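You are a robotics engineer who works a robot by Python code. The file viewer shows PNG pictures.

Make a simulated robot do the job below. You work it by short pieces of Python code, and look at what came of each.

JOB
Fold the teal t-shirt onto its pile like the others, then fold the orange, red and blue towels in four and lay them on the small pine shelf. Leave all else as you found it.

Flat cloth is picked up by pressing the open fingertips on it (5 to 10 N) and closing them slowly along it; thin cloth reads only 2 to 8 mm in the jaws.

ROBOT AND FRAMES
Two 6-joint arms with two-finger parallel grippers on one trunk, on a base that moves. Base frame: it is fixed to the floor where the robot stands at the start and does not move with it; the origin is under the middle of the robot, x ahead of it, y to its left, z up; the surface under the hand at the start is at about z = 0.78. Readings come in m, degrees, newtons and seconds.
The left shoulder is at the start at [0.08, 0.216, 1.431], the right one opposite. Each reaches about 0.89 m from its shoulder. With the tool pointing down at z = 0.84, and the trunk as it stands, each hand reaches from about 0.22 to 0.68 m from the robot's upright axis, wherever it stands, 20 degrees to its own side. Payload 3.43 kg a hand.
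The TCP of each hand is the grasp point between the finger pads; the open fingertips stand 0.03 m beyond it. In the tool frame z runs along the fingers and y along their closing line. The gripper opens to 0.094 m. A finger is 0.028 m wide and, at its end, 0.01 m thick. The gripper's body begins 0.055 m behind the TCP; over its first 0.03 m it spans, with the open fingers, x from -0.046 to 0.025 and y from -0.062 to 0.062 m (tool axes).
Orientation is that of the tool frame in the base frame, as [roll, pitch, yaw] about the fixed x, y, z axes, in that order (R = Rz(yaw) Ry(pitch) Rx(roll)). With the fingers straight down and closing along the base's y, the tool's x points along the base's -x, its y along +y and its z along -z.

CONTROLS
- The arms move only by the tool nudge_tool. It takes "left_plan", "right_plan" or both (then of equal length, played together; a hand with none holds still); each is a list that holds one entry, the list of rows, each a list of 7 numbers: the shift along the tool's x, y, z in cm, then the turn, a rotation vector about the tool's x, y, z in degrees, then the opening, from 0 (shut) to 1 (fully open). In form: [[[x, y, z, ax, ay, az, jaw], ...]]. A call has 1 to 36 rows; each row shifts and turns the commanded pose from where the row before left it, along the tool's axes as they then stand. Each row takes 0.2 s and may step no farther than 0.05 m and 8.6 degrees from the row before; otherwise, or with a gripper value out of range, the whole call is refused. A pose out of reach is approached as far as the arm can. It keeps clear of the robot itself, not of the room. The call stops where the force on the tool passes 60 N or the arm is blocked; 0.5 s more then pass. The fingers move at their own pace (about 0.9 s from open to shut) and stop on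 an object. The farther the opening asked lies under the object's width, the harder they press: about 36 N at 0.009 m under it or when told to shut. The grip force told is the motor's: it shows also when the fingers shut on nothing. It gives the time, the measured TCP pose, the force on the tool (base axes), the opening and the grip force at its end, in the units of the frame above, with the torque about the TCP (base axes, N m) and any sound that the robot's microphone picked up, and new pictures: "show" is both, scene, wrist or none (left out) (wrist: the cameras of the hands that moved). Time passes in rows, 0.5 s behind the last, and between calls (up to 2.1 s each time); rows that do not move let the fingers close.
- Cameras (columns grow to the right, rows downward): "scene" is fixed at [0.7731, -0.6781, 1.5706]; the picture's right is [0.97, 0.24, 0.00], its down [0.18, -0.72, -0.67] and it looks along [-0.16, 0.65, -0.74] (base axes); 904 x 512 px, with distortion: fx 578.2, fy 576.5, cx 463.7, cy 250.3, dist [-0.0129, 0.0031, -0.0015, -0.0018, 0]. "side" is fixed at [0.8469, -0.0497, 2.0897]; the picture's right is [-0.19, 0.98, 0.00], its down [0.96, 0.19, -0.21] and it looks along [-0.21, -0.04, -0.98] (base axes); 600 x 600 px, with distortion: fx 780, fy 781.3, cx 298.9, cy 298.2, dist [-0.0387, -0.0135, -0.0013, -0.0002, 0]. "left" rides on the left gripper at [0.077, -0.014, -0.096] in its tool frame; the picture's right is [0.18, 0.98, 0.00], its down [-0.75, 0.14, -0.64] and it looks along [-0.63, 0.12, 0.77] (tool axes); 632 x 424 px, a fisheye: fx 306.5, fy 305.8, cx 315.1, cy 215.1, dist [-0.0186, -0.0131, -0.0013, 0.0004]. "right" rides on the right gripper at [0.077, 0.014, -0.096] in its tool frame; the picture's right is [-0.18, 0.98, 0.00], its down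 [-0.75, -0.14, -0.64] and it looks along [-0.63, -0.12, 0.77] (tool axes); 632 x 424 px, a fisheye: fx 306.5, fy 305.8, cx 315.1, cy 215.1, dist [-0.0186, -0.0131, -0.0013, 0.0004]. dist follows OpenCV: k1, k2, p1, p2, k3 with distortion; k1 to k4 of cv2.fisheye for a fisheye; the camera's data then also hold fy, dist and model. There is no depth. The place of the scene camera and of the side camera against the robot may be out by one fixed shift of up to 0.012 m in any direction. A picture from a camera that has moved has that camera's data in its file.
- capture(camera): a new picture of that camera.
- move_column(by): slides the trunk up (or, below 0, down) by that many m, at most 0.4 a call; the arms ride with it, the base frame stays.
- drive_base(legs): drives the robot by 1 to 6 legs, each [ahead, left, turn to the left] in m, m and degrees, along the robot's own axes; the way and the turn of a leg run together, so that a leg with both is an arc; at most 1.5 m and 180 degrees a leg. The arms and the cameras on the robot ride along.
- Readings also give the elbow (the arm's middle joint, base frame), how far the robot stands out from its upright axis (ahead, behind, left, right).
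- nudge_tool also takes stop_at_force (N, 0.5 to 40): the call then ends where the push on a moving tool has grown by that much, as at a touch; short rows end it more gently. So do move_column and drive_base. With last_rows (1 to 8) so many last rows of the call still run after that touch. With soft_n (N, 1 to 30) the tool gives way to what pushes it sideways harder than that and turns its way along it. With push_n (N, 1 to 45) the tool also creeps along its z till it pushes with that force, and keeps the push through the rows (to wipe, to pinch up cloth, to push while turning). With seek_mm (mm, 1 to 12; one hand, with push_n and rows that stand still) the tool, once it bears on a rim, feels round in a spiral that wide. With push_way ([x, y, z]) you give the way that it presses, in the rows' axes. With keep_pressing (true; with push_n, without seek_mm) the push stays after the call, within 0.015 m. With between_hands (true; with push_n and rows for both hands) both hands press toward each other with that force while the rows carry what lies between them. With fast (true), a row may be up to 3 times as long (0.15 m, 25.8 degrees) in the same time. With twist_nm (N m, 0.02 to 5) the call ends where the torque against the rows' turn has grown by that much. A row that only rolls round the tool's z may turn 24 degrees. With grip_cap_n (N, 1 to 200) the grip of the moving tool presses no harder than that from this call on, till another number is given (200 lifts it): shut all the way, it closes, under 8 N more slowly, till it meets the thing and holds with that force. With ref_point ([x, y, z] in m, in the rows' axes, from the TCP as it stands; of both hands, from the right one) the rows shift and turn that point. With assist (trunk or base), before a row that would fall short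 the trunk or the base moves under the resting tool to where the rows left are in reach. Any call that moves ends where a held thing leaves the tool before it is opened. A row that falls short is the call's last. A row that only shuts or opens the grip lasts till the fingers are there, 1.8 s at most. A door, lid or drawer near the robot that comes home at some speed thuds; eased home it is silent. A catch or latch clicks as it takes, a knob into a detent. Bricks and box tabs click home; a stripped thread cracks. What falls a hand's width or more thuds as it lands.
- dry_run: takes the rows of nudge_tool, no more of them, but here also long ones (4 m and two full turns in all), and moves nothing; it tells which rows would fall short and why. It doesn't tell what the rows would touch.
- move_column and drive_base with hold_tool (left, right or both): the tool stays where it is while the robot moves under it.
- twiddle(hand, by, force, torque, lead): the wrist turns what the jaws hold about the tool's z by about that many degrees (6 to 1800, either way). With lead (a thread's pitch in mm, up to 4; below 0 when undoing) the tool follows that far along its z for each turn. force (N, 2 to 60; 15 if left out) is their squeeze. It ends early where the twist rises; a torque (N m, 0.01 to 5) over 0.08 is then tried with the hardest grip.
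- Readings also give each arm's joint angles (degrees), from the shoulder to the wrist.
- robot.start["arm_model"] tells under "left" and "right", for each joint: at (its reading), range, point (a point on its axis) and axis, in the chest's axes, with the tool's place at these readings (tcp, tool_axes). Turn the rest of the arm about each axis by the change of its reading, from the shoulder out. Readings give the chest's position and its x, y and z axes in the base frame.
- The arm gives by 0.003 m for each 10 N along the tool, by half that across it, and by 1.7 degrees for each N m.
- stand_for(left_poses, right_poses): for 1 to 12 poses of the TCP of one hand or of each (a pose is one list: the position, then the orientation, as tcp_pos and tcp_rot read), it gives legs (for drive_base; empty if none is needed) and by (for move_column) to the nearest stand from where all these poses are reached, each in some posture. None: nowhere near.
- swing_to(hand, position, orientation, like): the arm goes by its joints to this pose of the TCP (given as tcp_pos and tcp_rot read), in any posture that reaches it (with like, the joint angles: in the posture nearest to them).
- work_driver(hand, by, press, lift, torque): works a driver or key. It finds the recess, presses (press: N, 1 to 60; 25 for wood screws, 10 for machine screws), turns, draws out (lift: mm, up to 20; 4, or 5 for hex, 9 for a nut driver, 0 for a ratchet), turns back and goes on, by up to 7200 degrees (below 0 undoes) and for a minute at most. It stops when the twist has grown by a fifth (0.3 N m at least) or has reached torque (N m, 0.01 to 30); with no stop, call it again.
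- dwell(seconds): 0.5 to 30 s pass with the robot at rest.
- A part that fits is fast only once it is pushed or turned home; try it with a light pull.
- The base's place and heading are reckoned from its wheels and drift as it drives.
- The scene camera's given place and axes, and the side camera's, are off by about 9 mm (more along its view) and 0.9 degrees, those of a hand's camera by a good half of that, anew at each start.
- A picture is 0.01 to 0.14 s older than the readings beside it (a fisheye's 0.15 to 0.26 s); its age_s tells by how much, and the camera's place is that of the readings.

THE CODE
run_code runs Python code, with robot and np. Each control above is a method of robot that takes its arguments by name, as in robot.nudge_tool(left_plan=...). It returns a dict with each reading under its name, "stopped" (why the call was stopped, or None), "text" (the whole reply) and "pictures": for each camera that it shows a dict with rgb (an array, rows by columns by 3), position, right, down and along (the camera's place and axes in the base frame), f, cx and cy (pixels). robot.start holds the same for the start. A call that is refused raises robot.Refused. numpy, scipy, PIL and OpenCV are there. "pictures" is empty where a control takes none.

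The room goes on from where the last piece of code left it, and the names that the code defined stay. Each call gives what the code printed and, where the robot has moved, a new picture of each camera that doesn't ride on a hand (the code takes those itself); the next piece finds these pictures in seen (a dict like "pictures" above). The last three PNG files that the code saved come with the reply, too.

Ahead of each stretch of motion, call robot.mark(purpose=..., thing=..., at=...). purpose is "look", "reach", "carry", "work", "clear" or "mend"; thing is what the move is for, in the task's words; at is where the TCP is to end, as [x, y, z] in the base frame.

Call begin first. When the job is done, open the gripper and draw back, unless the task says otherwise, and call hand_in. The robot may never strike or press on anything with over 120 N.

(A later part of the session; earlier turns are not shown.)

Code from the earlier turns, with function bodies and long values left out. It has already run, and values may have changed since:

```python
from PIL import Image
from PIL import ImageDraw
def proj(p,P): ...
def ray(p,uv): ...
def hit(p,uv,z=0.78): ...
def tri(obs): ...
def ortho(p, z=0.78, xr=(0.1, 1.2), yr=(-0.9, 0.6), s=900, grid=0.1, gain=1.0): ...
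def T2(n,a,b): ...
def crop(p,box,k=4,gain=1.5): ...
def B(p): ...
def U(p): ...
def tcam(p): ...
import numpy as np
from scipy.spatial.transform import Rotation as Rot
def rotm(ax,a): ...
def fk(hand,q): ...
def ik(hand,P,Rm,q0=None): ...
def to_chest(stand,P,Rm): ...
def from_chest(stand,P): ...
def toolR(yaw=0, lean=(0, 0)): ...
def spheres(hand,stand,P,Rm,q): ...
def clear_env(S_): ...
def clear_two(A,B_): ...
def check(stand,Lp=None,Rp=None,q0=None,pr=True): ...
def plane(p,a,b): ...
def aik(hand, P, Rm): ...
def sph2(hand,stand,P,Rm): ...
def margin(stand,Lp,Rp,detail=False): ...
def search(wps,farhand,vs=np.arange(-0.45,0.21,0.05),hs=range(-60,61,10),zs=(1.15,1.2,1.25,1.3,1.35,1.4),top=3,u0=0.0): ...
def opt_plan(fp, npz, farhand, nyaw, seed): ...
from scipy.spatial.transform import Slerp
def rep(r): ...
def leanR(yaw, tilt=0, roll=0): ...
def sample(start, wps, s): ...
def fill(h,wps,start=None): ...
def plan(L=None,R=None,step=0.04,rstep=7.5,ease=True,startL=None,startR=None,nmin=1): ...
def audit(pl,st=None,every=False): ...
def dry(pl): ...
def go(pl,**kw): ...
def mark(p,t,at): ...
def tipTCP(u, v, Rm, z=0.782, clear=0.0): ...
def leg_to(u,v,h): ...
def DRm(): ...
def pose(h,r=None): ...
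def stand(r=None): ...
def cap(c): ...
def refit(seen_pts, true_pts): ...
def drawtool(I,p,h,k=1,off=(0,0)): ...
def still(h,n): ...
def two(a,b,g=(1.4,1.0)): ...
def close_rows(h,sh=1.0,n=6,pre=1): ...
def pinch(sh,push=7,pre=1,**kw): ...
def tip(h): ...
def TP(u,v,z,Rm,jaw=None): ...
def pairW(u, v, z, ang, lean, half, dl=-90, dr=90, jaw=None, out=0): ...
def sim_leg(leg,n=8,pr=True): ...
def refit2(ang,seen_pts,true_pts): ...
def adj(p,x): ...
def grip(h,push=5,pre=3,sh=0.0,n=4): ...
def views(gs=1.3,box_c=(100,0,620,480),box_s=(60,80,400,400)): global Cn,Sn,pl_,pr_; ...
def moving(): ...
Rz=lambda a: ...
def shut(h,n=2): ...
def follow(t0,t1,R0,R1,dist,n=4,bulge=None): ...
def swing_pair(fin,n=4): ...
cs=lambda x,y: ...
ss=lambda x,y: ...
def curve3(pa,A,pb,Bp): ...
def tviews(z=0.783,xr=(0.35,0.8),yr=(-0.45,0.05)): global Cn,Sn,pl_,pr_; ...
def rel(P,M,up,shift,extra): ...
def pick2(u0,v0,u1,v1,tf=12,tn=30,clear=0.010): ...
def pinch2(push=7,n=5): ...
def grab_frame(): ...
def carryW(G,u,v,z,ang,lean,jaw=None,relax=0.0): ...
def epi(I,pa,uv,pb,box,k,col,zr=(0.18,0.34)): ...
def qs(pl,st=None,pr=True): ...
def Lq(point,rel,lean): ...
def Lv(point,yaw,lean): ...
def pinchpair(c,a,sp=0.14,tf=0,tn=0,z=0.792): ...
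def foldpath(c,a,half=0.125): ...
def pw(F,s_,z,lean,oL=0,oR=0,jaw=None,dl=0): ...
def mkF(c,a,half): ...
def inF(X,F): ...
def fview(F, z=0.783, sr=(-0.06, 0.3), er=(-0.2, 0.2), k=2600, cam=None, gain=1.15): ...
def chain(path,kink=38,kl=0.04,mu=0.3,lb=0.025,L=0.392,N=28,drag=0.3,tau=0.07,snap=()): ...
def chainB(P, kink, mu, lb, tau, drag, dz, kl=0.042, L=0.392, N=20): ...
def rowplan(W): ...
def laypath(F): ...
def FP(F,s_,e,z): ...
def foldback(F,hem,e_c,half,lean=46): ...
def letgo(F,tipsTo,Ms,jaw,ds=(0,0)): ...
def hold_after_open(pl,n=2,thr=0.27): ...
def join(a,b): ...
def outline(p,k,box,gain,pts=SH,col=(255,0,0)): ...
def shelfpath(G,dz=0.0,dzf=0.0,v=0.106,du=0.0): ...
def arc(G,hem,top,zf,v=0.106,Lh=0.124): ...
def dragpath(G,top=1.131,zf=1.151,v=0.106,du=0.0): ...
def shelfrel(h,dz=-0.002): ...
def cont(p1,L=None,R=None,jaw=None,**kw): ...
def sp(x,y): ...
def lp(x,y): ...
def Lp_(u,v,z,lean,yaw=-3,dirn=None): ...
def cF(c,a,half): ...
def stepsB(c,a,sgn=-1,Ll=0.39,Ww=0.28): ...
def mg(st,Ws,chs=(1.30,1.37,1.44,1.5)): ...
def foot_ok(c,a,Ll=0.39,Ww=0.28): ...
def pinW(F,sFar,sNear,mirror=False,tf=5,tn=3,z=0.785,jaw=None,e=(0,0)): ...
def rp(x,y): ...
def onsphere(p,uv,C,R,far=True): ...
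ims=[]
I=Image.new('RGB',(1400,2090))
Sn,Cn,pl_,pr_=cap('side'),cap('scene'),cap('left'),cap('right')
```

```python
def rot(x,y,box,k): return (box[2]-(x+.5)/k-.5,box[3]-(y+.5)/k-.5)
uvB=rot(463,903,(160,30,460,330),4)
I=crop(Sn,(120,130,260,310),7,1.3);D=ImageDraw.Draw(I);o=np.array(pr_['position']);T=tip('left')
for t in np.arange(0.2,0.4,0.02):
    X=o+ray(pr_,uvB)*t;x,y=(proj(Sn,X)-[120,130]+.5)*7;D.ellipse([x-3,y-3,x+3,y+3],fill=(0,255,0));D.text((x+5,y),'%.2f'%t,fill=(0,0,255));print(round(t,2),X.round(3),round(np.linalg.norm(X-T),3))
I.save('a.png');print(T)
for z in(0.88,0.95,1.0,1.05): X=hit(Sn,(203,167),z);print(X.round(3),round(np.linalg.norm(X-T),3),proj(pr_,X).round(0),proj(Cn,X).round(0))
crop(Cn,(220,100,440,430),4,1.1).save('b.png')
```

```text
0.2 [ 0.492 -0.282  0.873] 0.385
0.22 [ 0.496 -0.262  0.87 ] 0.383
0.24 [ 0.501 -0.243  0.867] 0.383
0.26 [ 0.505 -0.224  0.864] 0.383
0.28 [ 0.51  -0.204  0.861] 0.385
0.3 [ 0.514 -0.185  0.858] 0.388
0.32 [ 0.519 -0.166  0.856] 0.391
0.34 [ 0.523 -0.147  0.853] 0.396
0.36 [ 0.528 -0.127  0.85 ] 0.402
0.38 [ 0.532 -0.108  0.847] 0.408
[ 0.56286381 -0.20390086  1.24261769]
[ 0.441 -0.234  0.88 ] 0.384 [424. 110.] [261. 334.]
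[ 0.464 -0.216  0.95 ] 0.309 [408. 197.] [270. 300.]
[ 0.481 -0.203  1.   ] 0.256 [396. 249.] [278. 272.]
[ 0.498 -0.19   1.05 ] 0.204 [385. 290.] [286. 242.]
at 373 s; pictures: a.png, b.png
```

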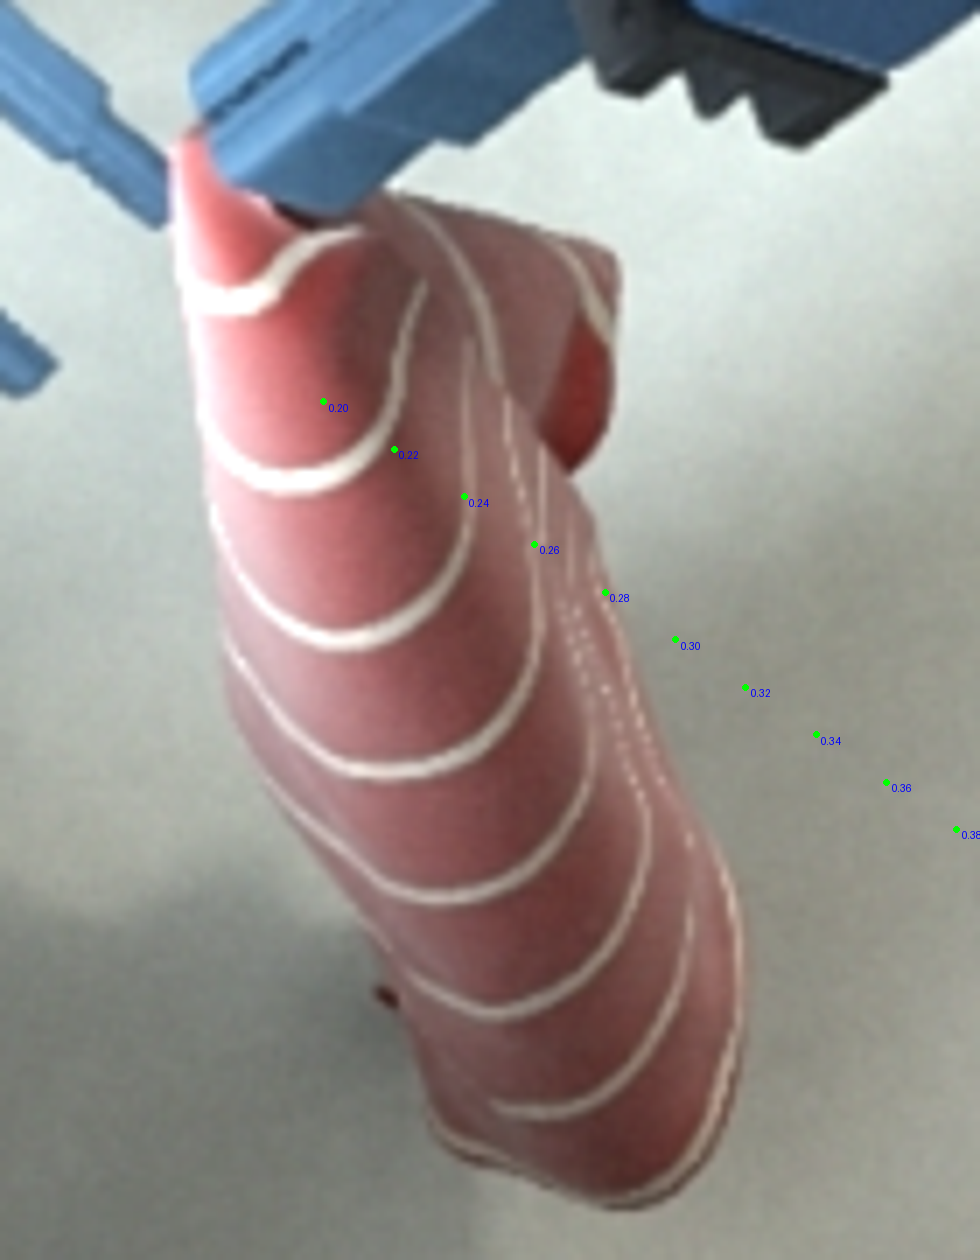

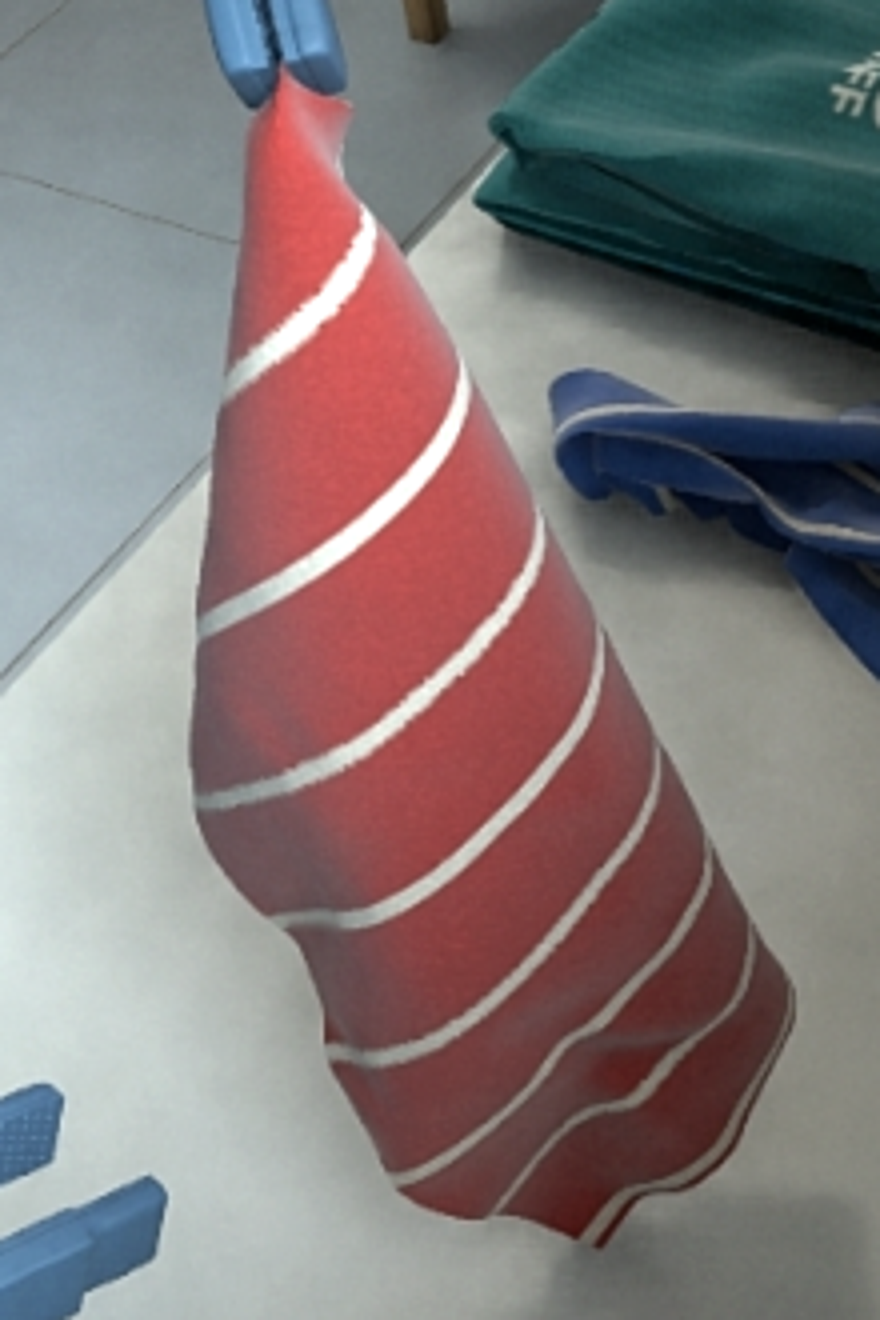

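```python
Bc=np.array([0.509,-0.208,0.862])
for yaw,ln in((28,60),(35,65),(20,58)):
    Mg=leanR(yaw,ln);dv=np.r_[np.cos(np.radians(yaw)),np.sin(np.radians(yaw)),0]
    pre=Bc-0.04*dv+[0,0,0.02];fin=Bc+0.02*dv+[0,0,0.011]
    pl=plan(None,[TP(0.462,-0.295,0.895,leanR(52,ln),0.045),TP(*pre,Mg,0.05),TP(*fin,Mg,0.05)]);d=dry(pl);audit(pl);print(qs(pl,pr=False)['right'][::2].round(0))
```

```text
DRY every row is in reach
rows 10 tightest [((0.043, 5), 'rightcol'), ((0.049, 0), 'rightreach'), ((0.061, 10), 'righttable'), ((0.074, 0), 'leftcol')]
[[  13.   14.   57.   64.  -79. -106.    0.]
 [  10.    2.   72.   65.  -69.  -97.    0.]
 [   1.   -7.   80.   64.  -49.  -86.    0.]
 [ -16.   -9.   81.   55.  -22.  -63.    0.]
 [ -29.   -4.   74.   -4.  -10.    5.    0.]
 [ -27.    3.   65.    4.   -8.   -4.    0.]]
DRY every row is in reach
rows 9 tightest [((0.043, 5), 'rightcol'), ((0.047, 9), 'righttable'), ((0.049, 0), 'rightreach'), ((0.074, 0), 'leftcol')]
[[  13.   14.   57.   64.  -79. -106.    0.]
 [  10.    2.   70.   68.  -69. -101.    0.]
 [   2.   -6.   76.   74.  -49.  -96.    0.]
 [ -17.   -7.   75.   78.  -18.  -86.    0.]
 [ -23.    1.   64.   88.  -10.  -92.    0.]]
DRY every row is in reach
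rows 11 tightest [((0.041, 10), 'rightcol'), ((0.049, 0), 'rightreach'), ((0.066, 11), 'righttable'), ((0.074, 0), 'leftcol')]
[[  13.   14.   57.   64.  -79. -106.    0.]
 [  10.    2.   72.   64.  -69.  -96.    0.]
 [  -0.   -7.   82.   61.  -49.  -82.    0.]
 [ -16.  -10.   83.   47.  -24.  -56.    0.]
 [ -32.   -7.   80.  -28.  -17.   31.    0.]
 [ -32.    1.   69.  -40.  -17.   46.    0.]]
at 373 s; pictures: scene, side
```

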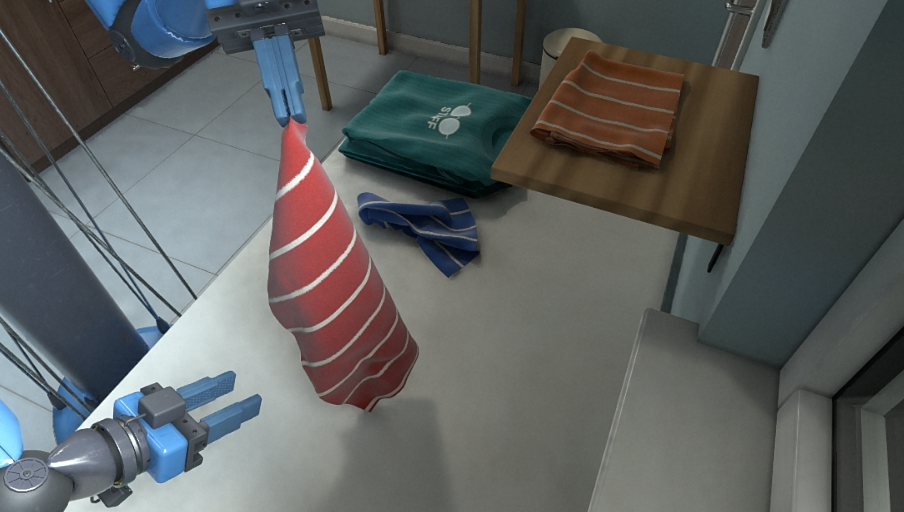

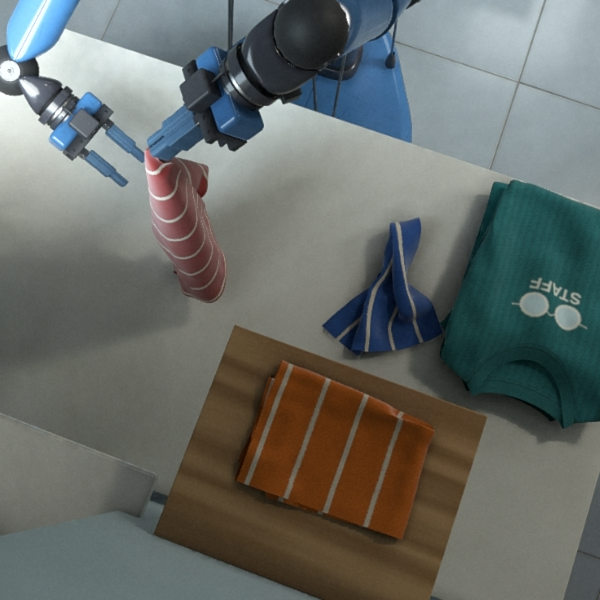

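```python
yaw,ln=38,61;Mg=leanR(yaw,ln);dv=np.r_[np.cos(np.radians(yaw)),np.sin(np.radians(yaw)),0]
pre=Bc-0.045*dv+[0,0,0.02]
pl=plan(None,[TP(0.47,-0.295,0.895,leanR(56,ln),0.045),TP(*pre,Mg,0.05)]);d=dry(pl);assert 'every row' in d['text']
mark('reach','red towel',TP(*Bc,Mg)[0]);pr0=pr_;go(pl)
ims=[];PR=[]
for i in range(3):
    if i: robot.dwell(seconds=0.5)
    Sn,Cn,pr_=cap('side'),cap('scene'),cap('right');PR.append(pr_)
    crop(pr_,(160,30,460,330),4,1.3).rotate(180).save('abc'[i]+'.png')
print(tip('right'),pr_['position'])
```

```text
DRY every row is in reach
t=375.1 stop=None stand=[-0.033, -0.234, 0.196, 1.503]
  l uvz=[0.5463, -0.186, 1.2604] yaw=-51 lean=(43,-46) F=[-2.0, -3.5, -0.4] w=0.0020 g=36 q=[-7, 18, 0, 119, 32, -91, -31]
  r uvz=[0.4533, -0.252, 0.8962] yaw=38 lean=(55,48) F=[1.0, -0.1, -2.4] w=0.0512 g=0 q=[-18, -7, 0, 77, 59, -20, -68]
  right joints allow a turn about the tool's z of: [240.0, -100.0]
[ 0.47401892 -0.23585497  0.88170162] [ 0.34695867 -0.31488541  0.8755    ]
at 377 s; pictures: scene, side, a.png, b.png, c.png
```

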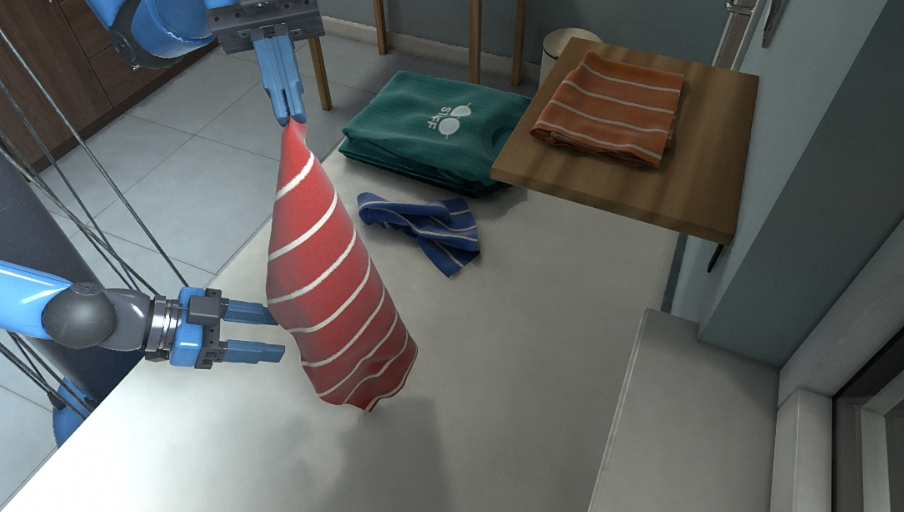

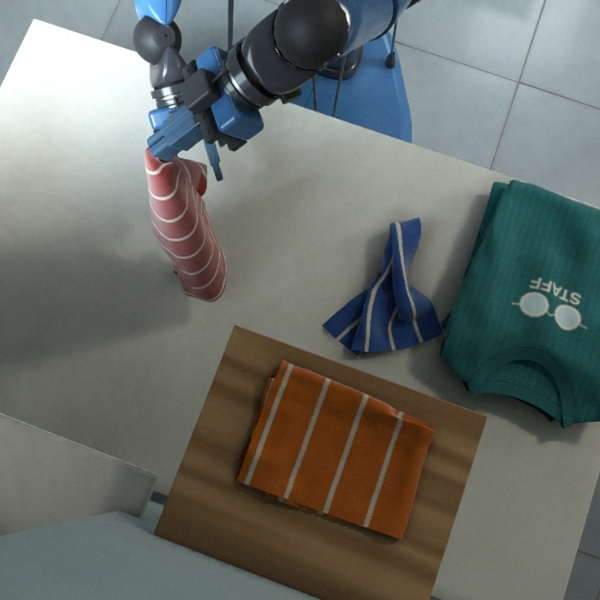

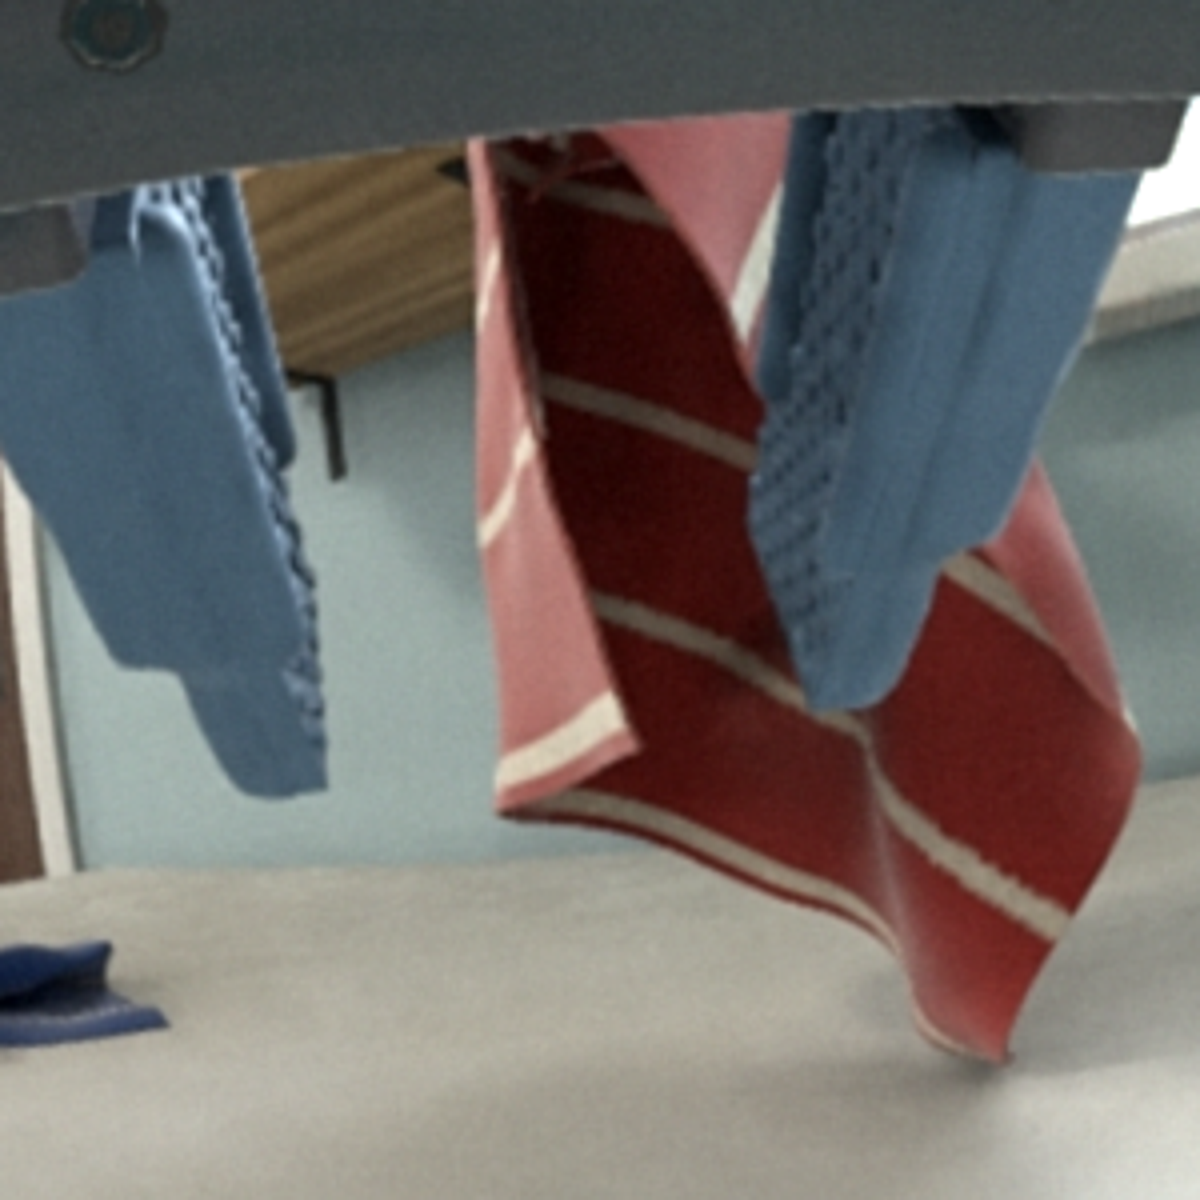

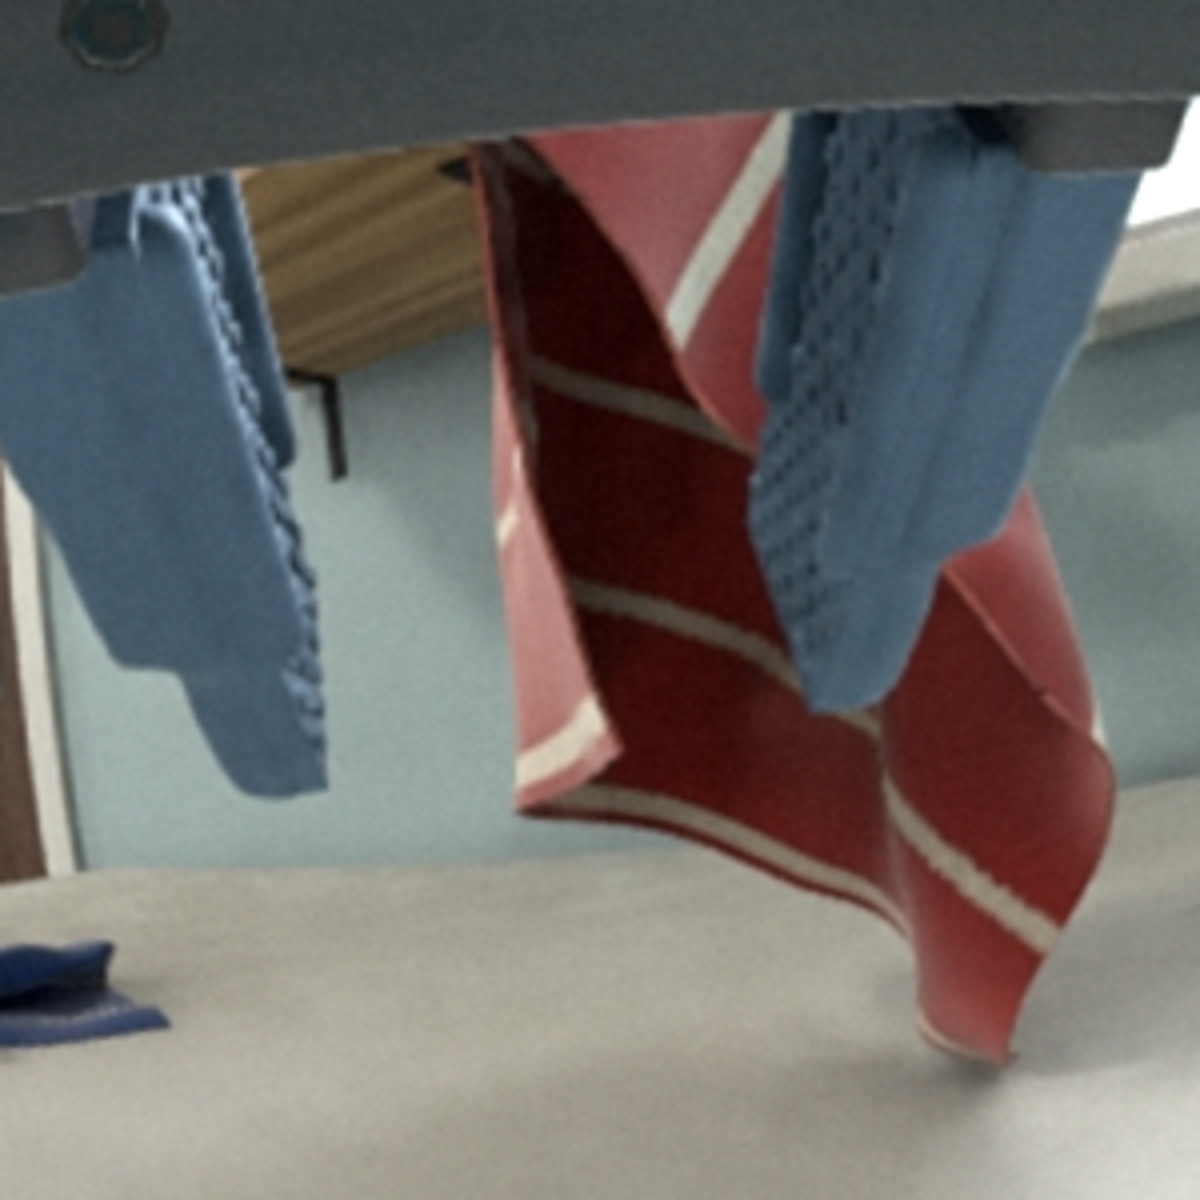

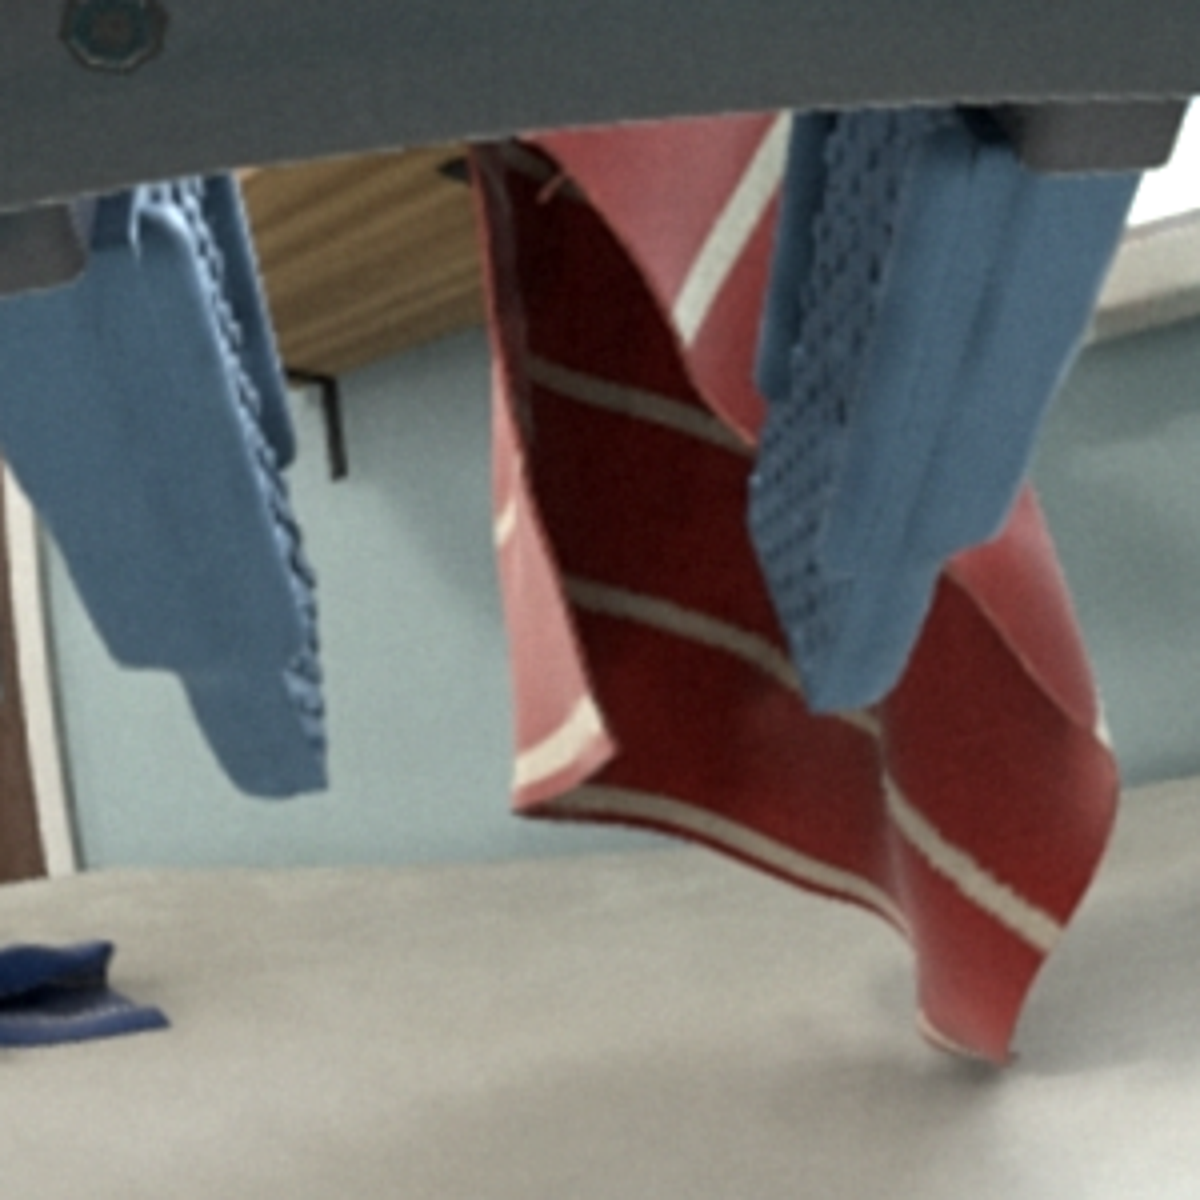

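```python
X,e=tri([(pr0,uvB),(pr_,rot(624,750,(160,30,460,330),4))]);print(X,e,np.linalg.norm(X-tip('left')))
Xb,e=tri([(pr0,rot(700,887,(160,30,460,330),4)),(pr_,rot(515,810,(160,30,460,330),4))]);print(Xb,e,np.degrees(np.arctan2(*(Xb-X)[1::-1])))
assert np.linalg.norm(X-Bc)<0.03
yaw=42;Mg=leanR(yaw,63);dv=np.r_[np.cos(np.radians(yaw)),np.sin(np.radians(yaw)),0]
fin=X+0.025*dv+[0,0,0.010]
pl=plan(None,[TP(*fin,Mg,0.04)],step=0.025);d=dry(pl);audit(pl);assert 'every row' in d['text']
go(pl);pa=cap('right');shut('right')
Sn,Cn,pr_=cap('side'),cap('scene'),cap('right')
crop(pa,(160,30,460,330),4,1.3).rotate(180).save('a.png');crop(pr_,(160,30,460,330),4,1.3).rotate(180).save('b.png');print(tip('right'),np.linalg.norm(tip('right')-tip('left')))
```

```text
[ 0.50626999 -0.21909678  0.86386534] [0.0004081210579634756, 0.0004079734060616419] 0.38342587461642436
[ 0.60171121 -0.12714282  0.84230248] [0.003103797221637983, 0.0031036958389264735] 43.93389850525802
DRY every row is in reach
rows 4 tightest [((0.046, 0), 'rightcol'), ((0.053, 4), 'righttable'), ((0.06, 4), 'rightreach'), ((0.074, 0), 'leftcol')]
t=378.1 stop=None stand=[-0.033, -0.234, 0.196, 1.503]
  l uvz=[0.5463, -0.1859, 1.2604] yaw=-51 lean=(43,-46) F=[-1.8, -3.9, -1.0] w=0.0020 g=36 q=[-7, 18, 0, 119, 32, -91, -31]
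  r uvz=[0.5052, -0.2198, 0.8875] yaw=42 lean=(55,52) F=[-0.5, 0.3, -1.2] w=0.0411 g=0 q=[-18, 4, 0, 62, 76, -21, -86]
  right joints allow a turn about the tool's z of: [260.0, -80.0]
t=379.4 stop=None stand=[-0.033, -0.234, 0.196, 1.503]
  l uvz=[0.5463, -0.1859, 1.2604] yaw=-51 lean=(43,-46) F=[-1.8, -4.0, -1.1] w=0.0020 g=36 q=[-7, 18, 0, 119, 32, -91, -31]
  r uvz=[0.5044, -0.2203, 0.8873] yaw=42 lean=(55,52) F=[-0.2, 1.6, -0.8] w=0.0019 g=34 q=[-18, 4, 0, 62, 76, -21, -86]
  left_mean force: [-2.39, -3.63, -1.11]
  right_mean force: [-0.03, 1.35, -0.92]
  right joints allow a turn about the tool's z of: [260.0, -80.0]
[ 0.52429445 -0.20252673  0.87349401] 0.37131241014991984
at 380 s; pictures: scene, side, a.png, b.png
```

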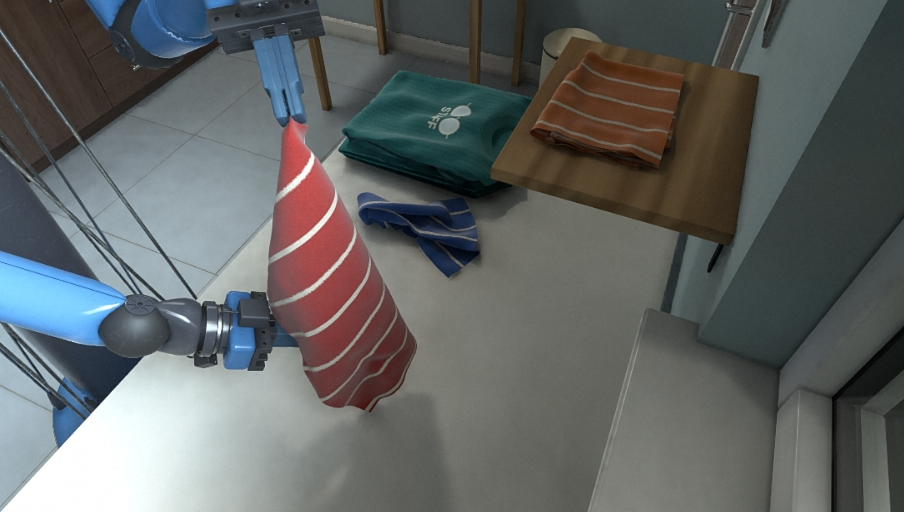

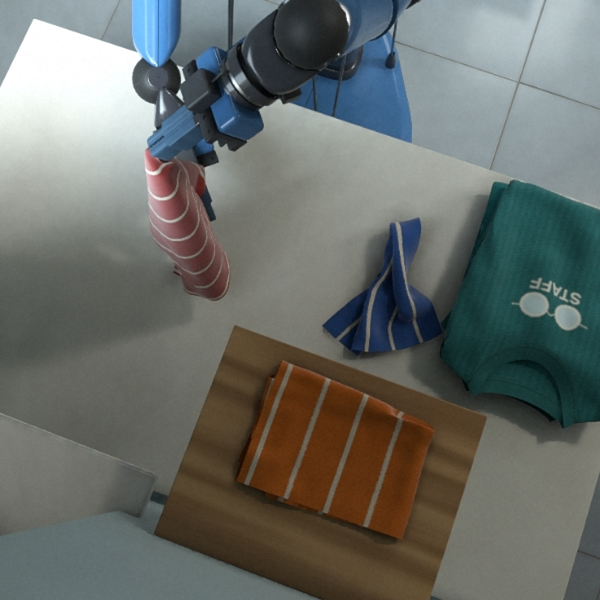

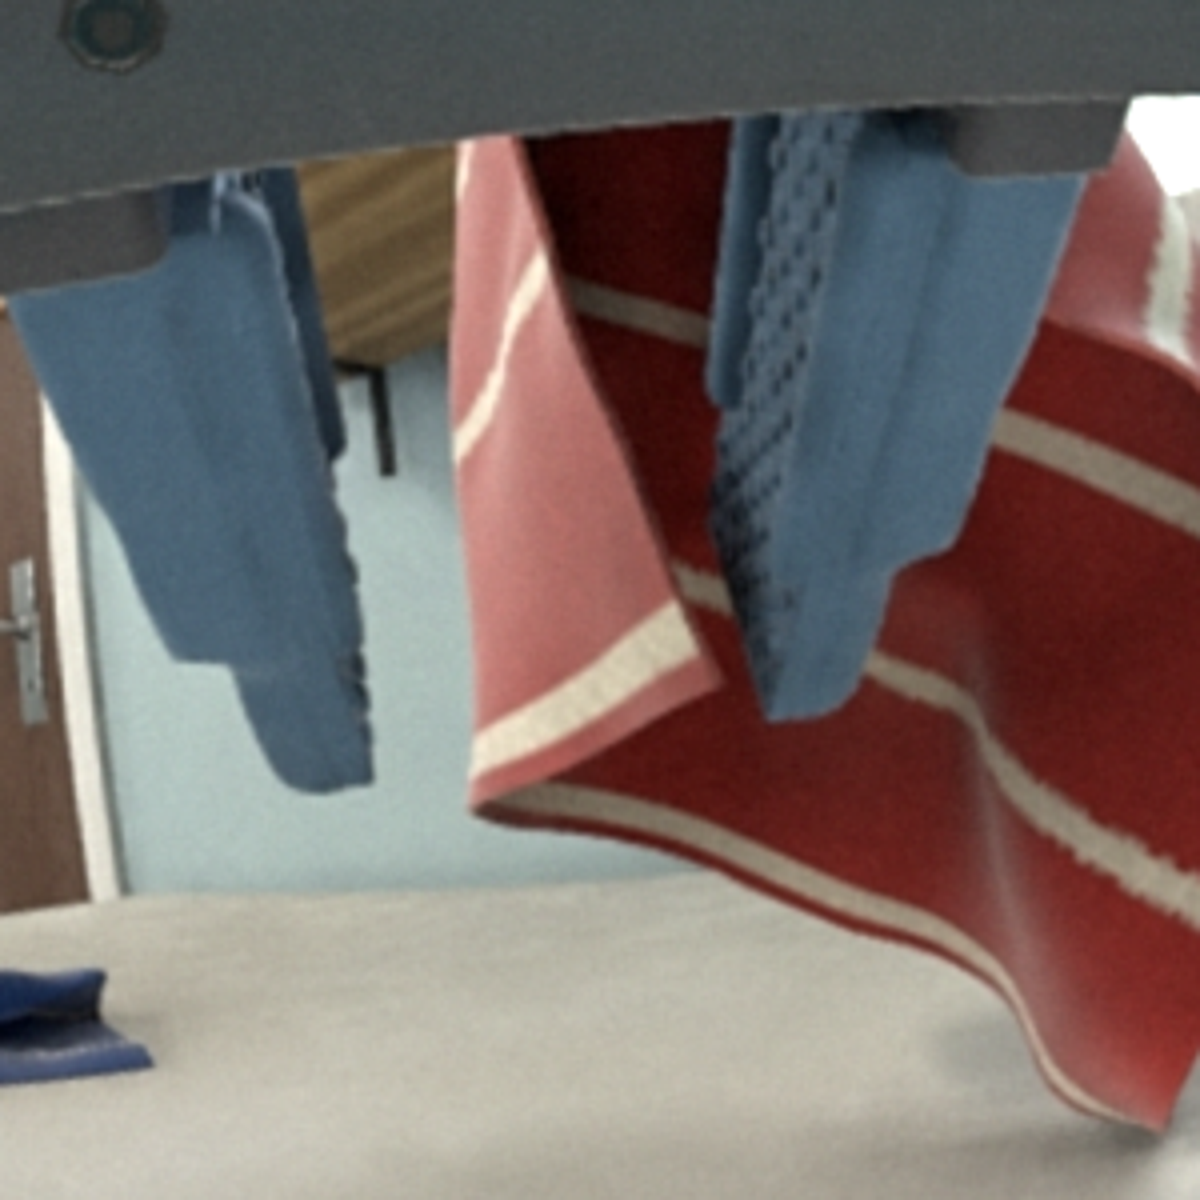

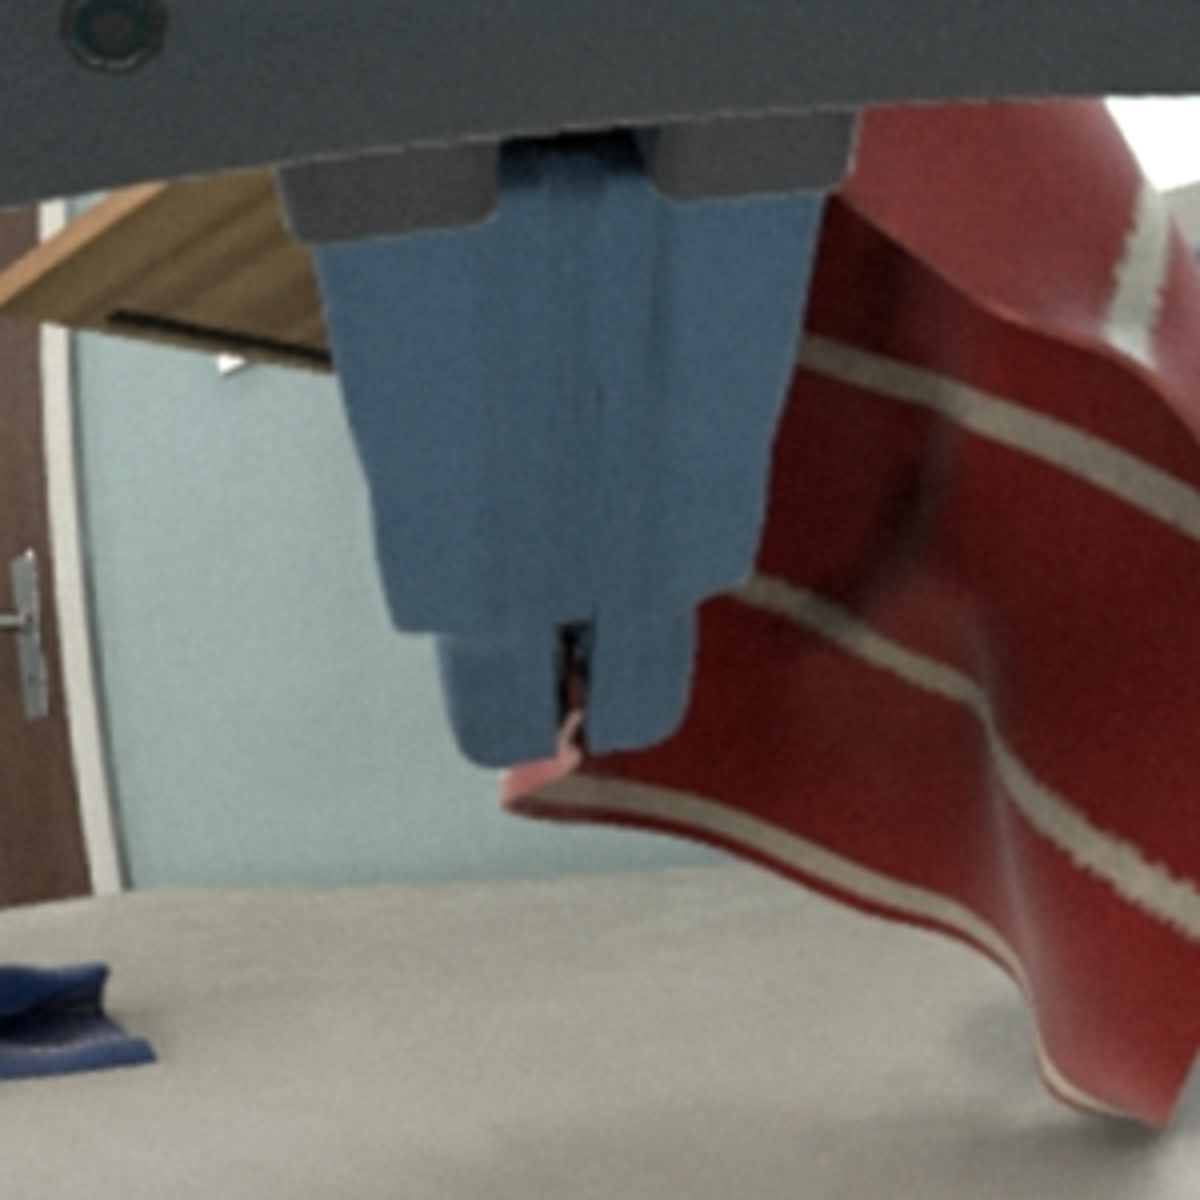

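```python
F1=cF((0.53,-0.26),20,0.183)
fin=pw(F1,0.165,1.115,50,oL=15,dl=3)
Lt1,Rt1=[f[0]+0.03*f[1][:,2] for f in fin];Lt0=tip('left');print(Lt1,Rt1)
M0={h:pose(h)[1] for h in('left','right')}
sl=lambda h,j,f:Slerp([0,1],Rot.from_matrix([M0[h],fin[j][1]]))(f).as_matrix()
Lw=[];Rw=[]
for lt,dd,f in(((0.60,-0.185,1.25),(-0.14,-0.05,-0.325),0.15),((0.615,-0.13,1.245),(-0.11,-0.235,-0.235),0.45),((0.62,-0.07,1.19),(0.03,-0.335,-0.10),0.75)):
    Lw.append(TP(*lt,sl('left',0,f)));Rw.append(TP(*(np.array(lt)+dd),sl('right',1,f)))
pl=plan(Lw+[fin[0]],Rw+[fin[1]],step=0.032);d=dry(pl);audit(pl);q=qs(pl,pr=False);print(np.hstack([q['left'],q['right']])[::2].round(0).astype(int))
print(np.linalg.norm((pl['left']['P']+0.03*pl['left']['M'][:,:,2])-(pl['right']['P']+0.03*pl['right']['M'][:,:,2]),axis=1).round(3))
```

```text
[ 0.6224596  -0.03160293  1.115     ] [ 0.74763897 -0.37553043  1.115     ]
DRY every row is in reach
rows 19 tightest [((0.037, 7), 'rightcol'), ((0.054, 0), 'righttable'), ((0.06, 19), 'leftcol'), ((0.061, 0), 'rightreach'), ((0.086, 6), 'leftj6')]
[[  -7   18  119   32  -91  -31    0  -18    4   62   76  -21  -86    0]
 [  -7   21  117   29  -92  -33    0  -20   -5   77   57  -22  -70    0]
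 [  -7   24  115   24  -92  -38    0  -16  -12   93   41  -32  -64    0]
 [  -7   24  115   20  -93  -42    0   -6  -12  101   40  -44  -74    0]
 [  -6   24  116   16  -93  -46    0    2  -10  105   39  -55  -83    0]
 [  -5   22  117   11  -92  -51    0    6   -4  107   35  -63  -89    0]
 [  -5   20  117    8  -88  -55    0    6    4  104   31  -67  -92    0]
 [  -4   16  116    4  -83  -59    0    6   13   97   28  -68  -97    0]
 [  -4   12  113   -1  -74  -64    0    4   22   88   23  -66 -104    0]
 [  -4    8  109   -6  -63  -66    0    0   29   78   18  -61 -110    0]]
[0.371 0.371 0.37  0.365 0.353 0.346 0.343 0.344 0.347 0.35  0.347 0.343
 0.341 0.343 0.347 0.354 0.36  0.365 0.367 0.366]
at 380 s; pictures: scene, side
```

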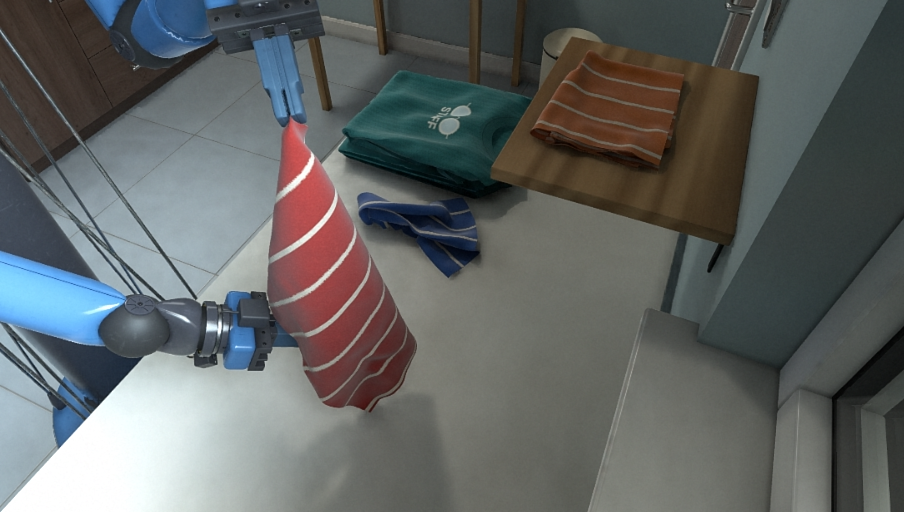

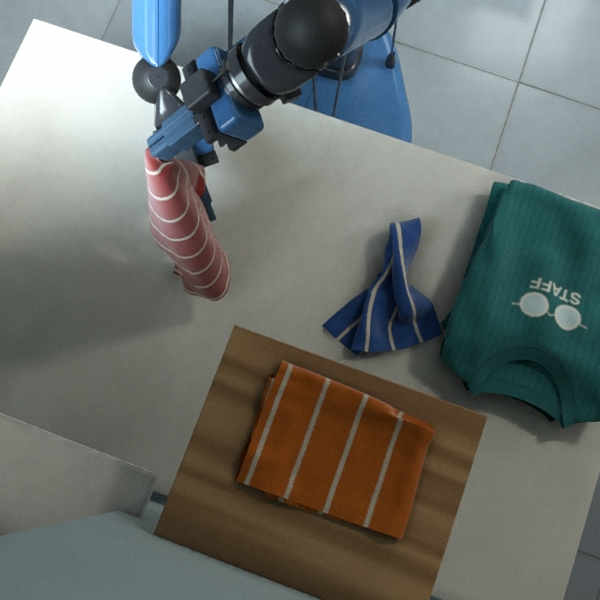

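```python
mark('work','red towel',fin[1][0]);go(pl)
Sn,Cn,pl_,pr_=cap('side'),cap('scene'),cap('left'),cap('right')
crop(Cn,(250,20,650,512),3,1.1).save('a.png');crop(Sn,(0,150,340,400),4,1.2).save('b.png');two(pl_,pr_,(1.2,1.2)).save('c.png');print(tip('left'),tip('right'))
```

```text
t=383.9 stop=None stand=[-0.033, -0.234, 0.196, 1.503]
  l uvz=[0.5983, -0.0339, 1.1323] yaw=-60 lean=(55,6) F=[0.6, -3.8, -2.3] w=0.0020 g=36 q=[-4, 7, 0, 108, -8, -61, -66]
  r uvz=[0.726, -0.3826, 1.1343] yaw=110 lean=(48,23) F=[-1.0, 3.3, -2.8] w=0.0019 g=35 q=[-1, 31, 0, 76, 17, -60, -111]
  left joints allow a turn about the tool's z of: [100.0, -230.0]
  right joints allow a turn about the tool's z of: [280.0, -60.0]
[ 0.62282851 -0.03214232  1.11507023] [ 0.74752632 -0.37460511  1.11501664]
at 384 s; pictures: scene, side, a.png, b.png, c.png
```

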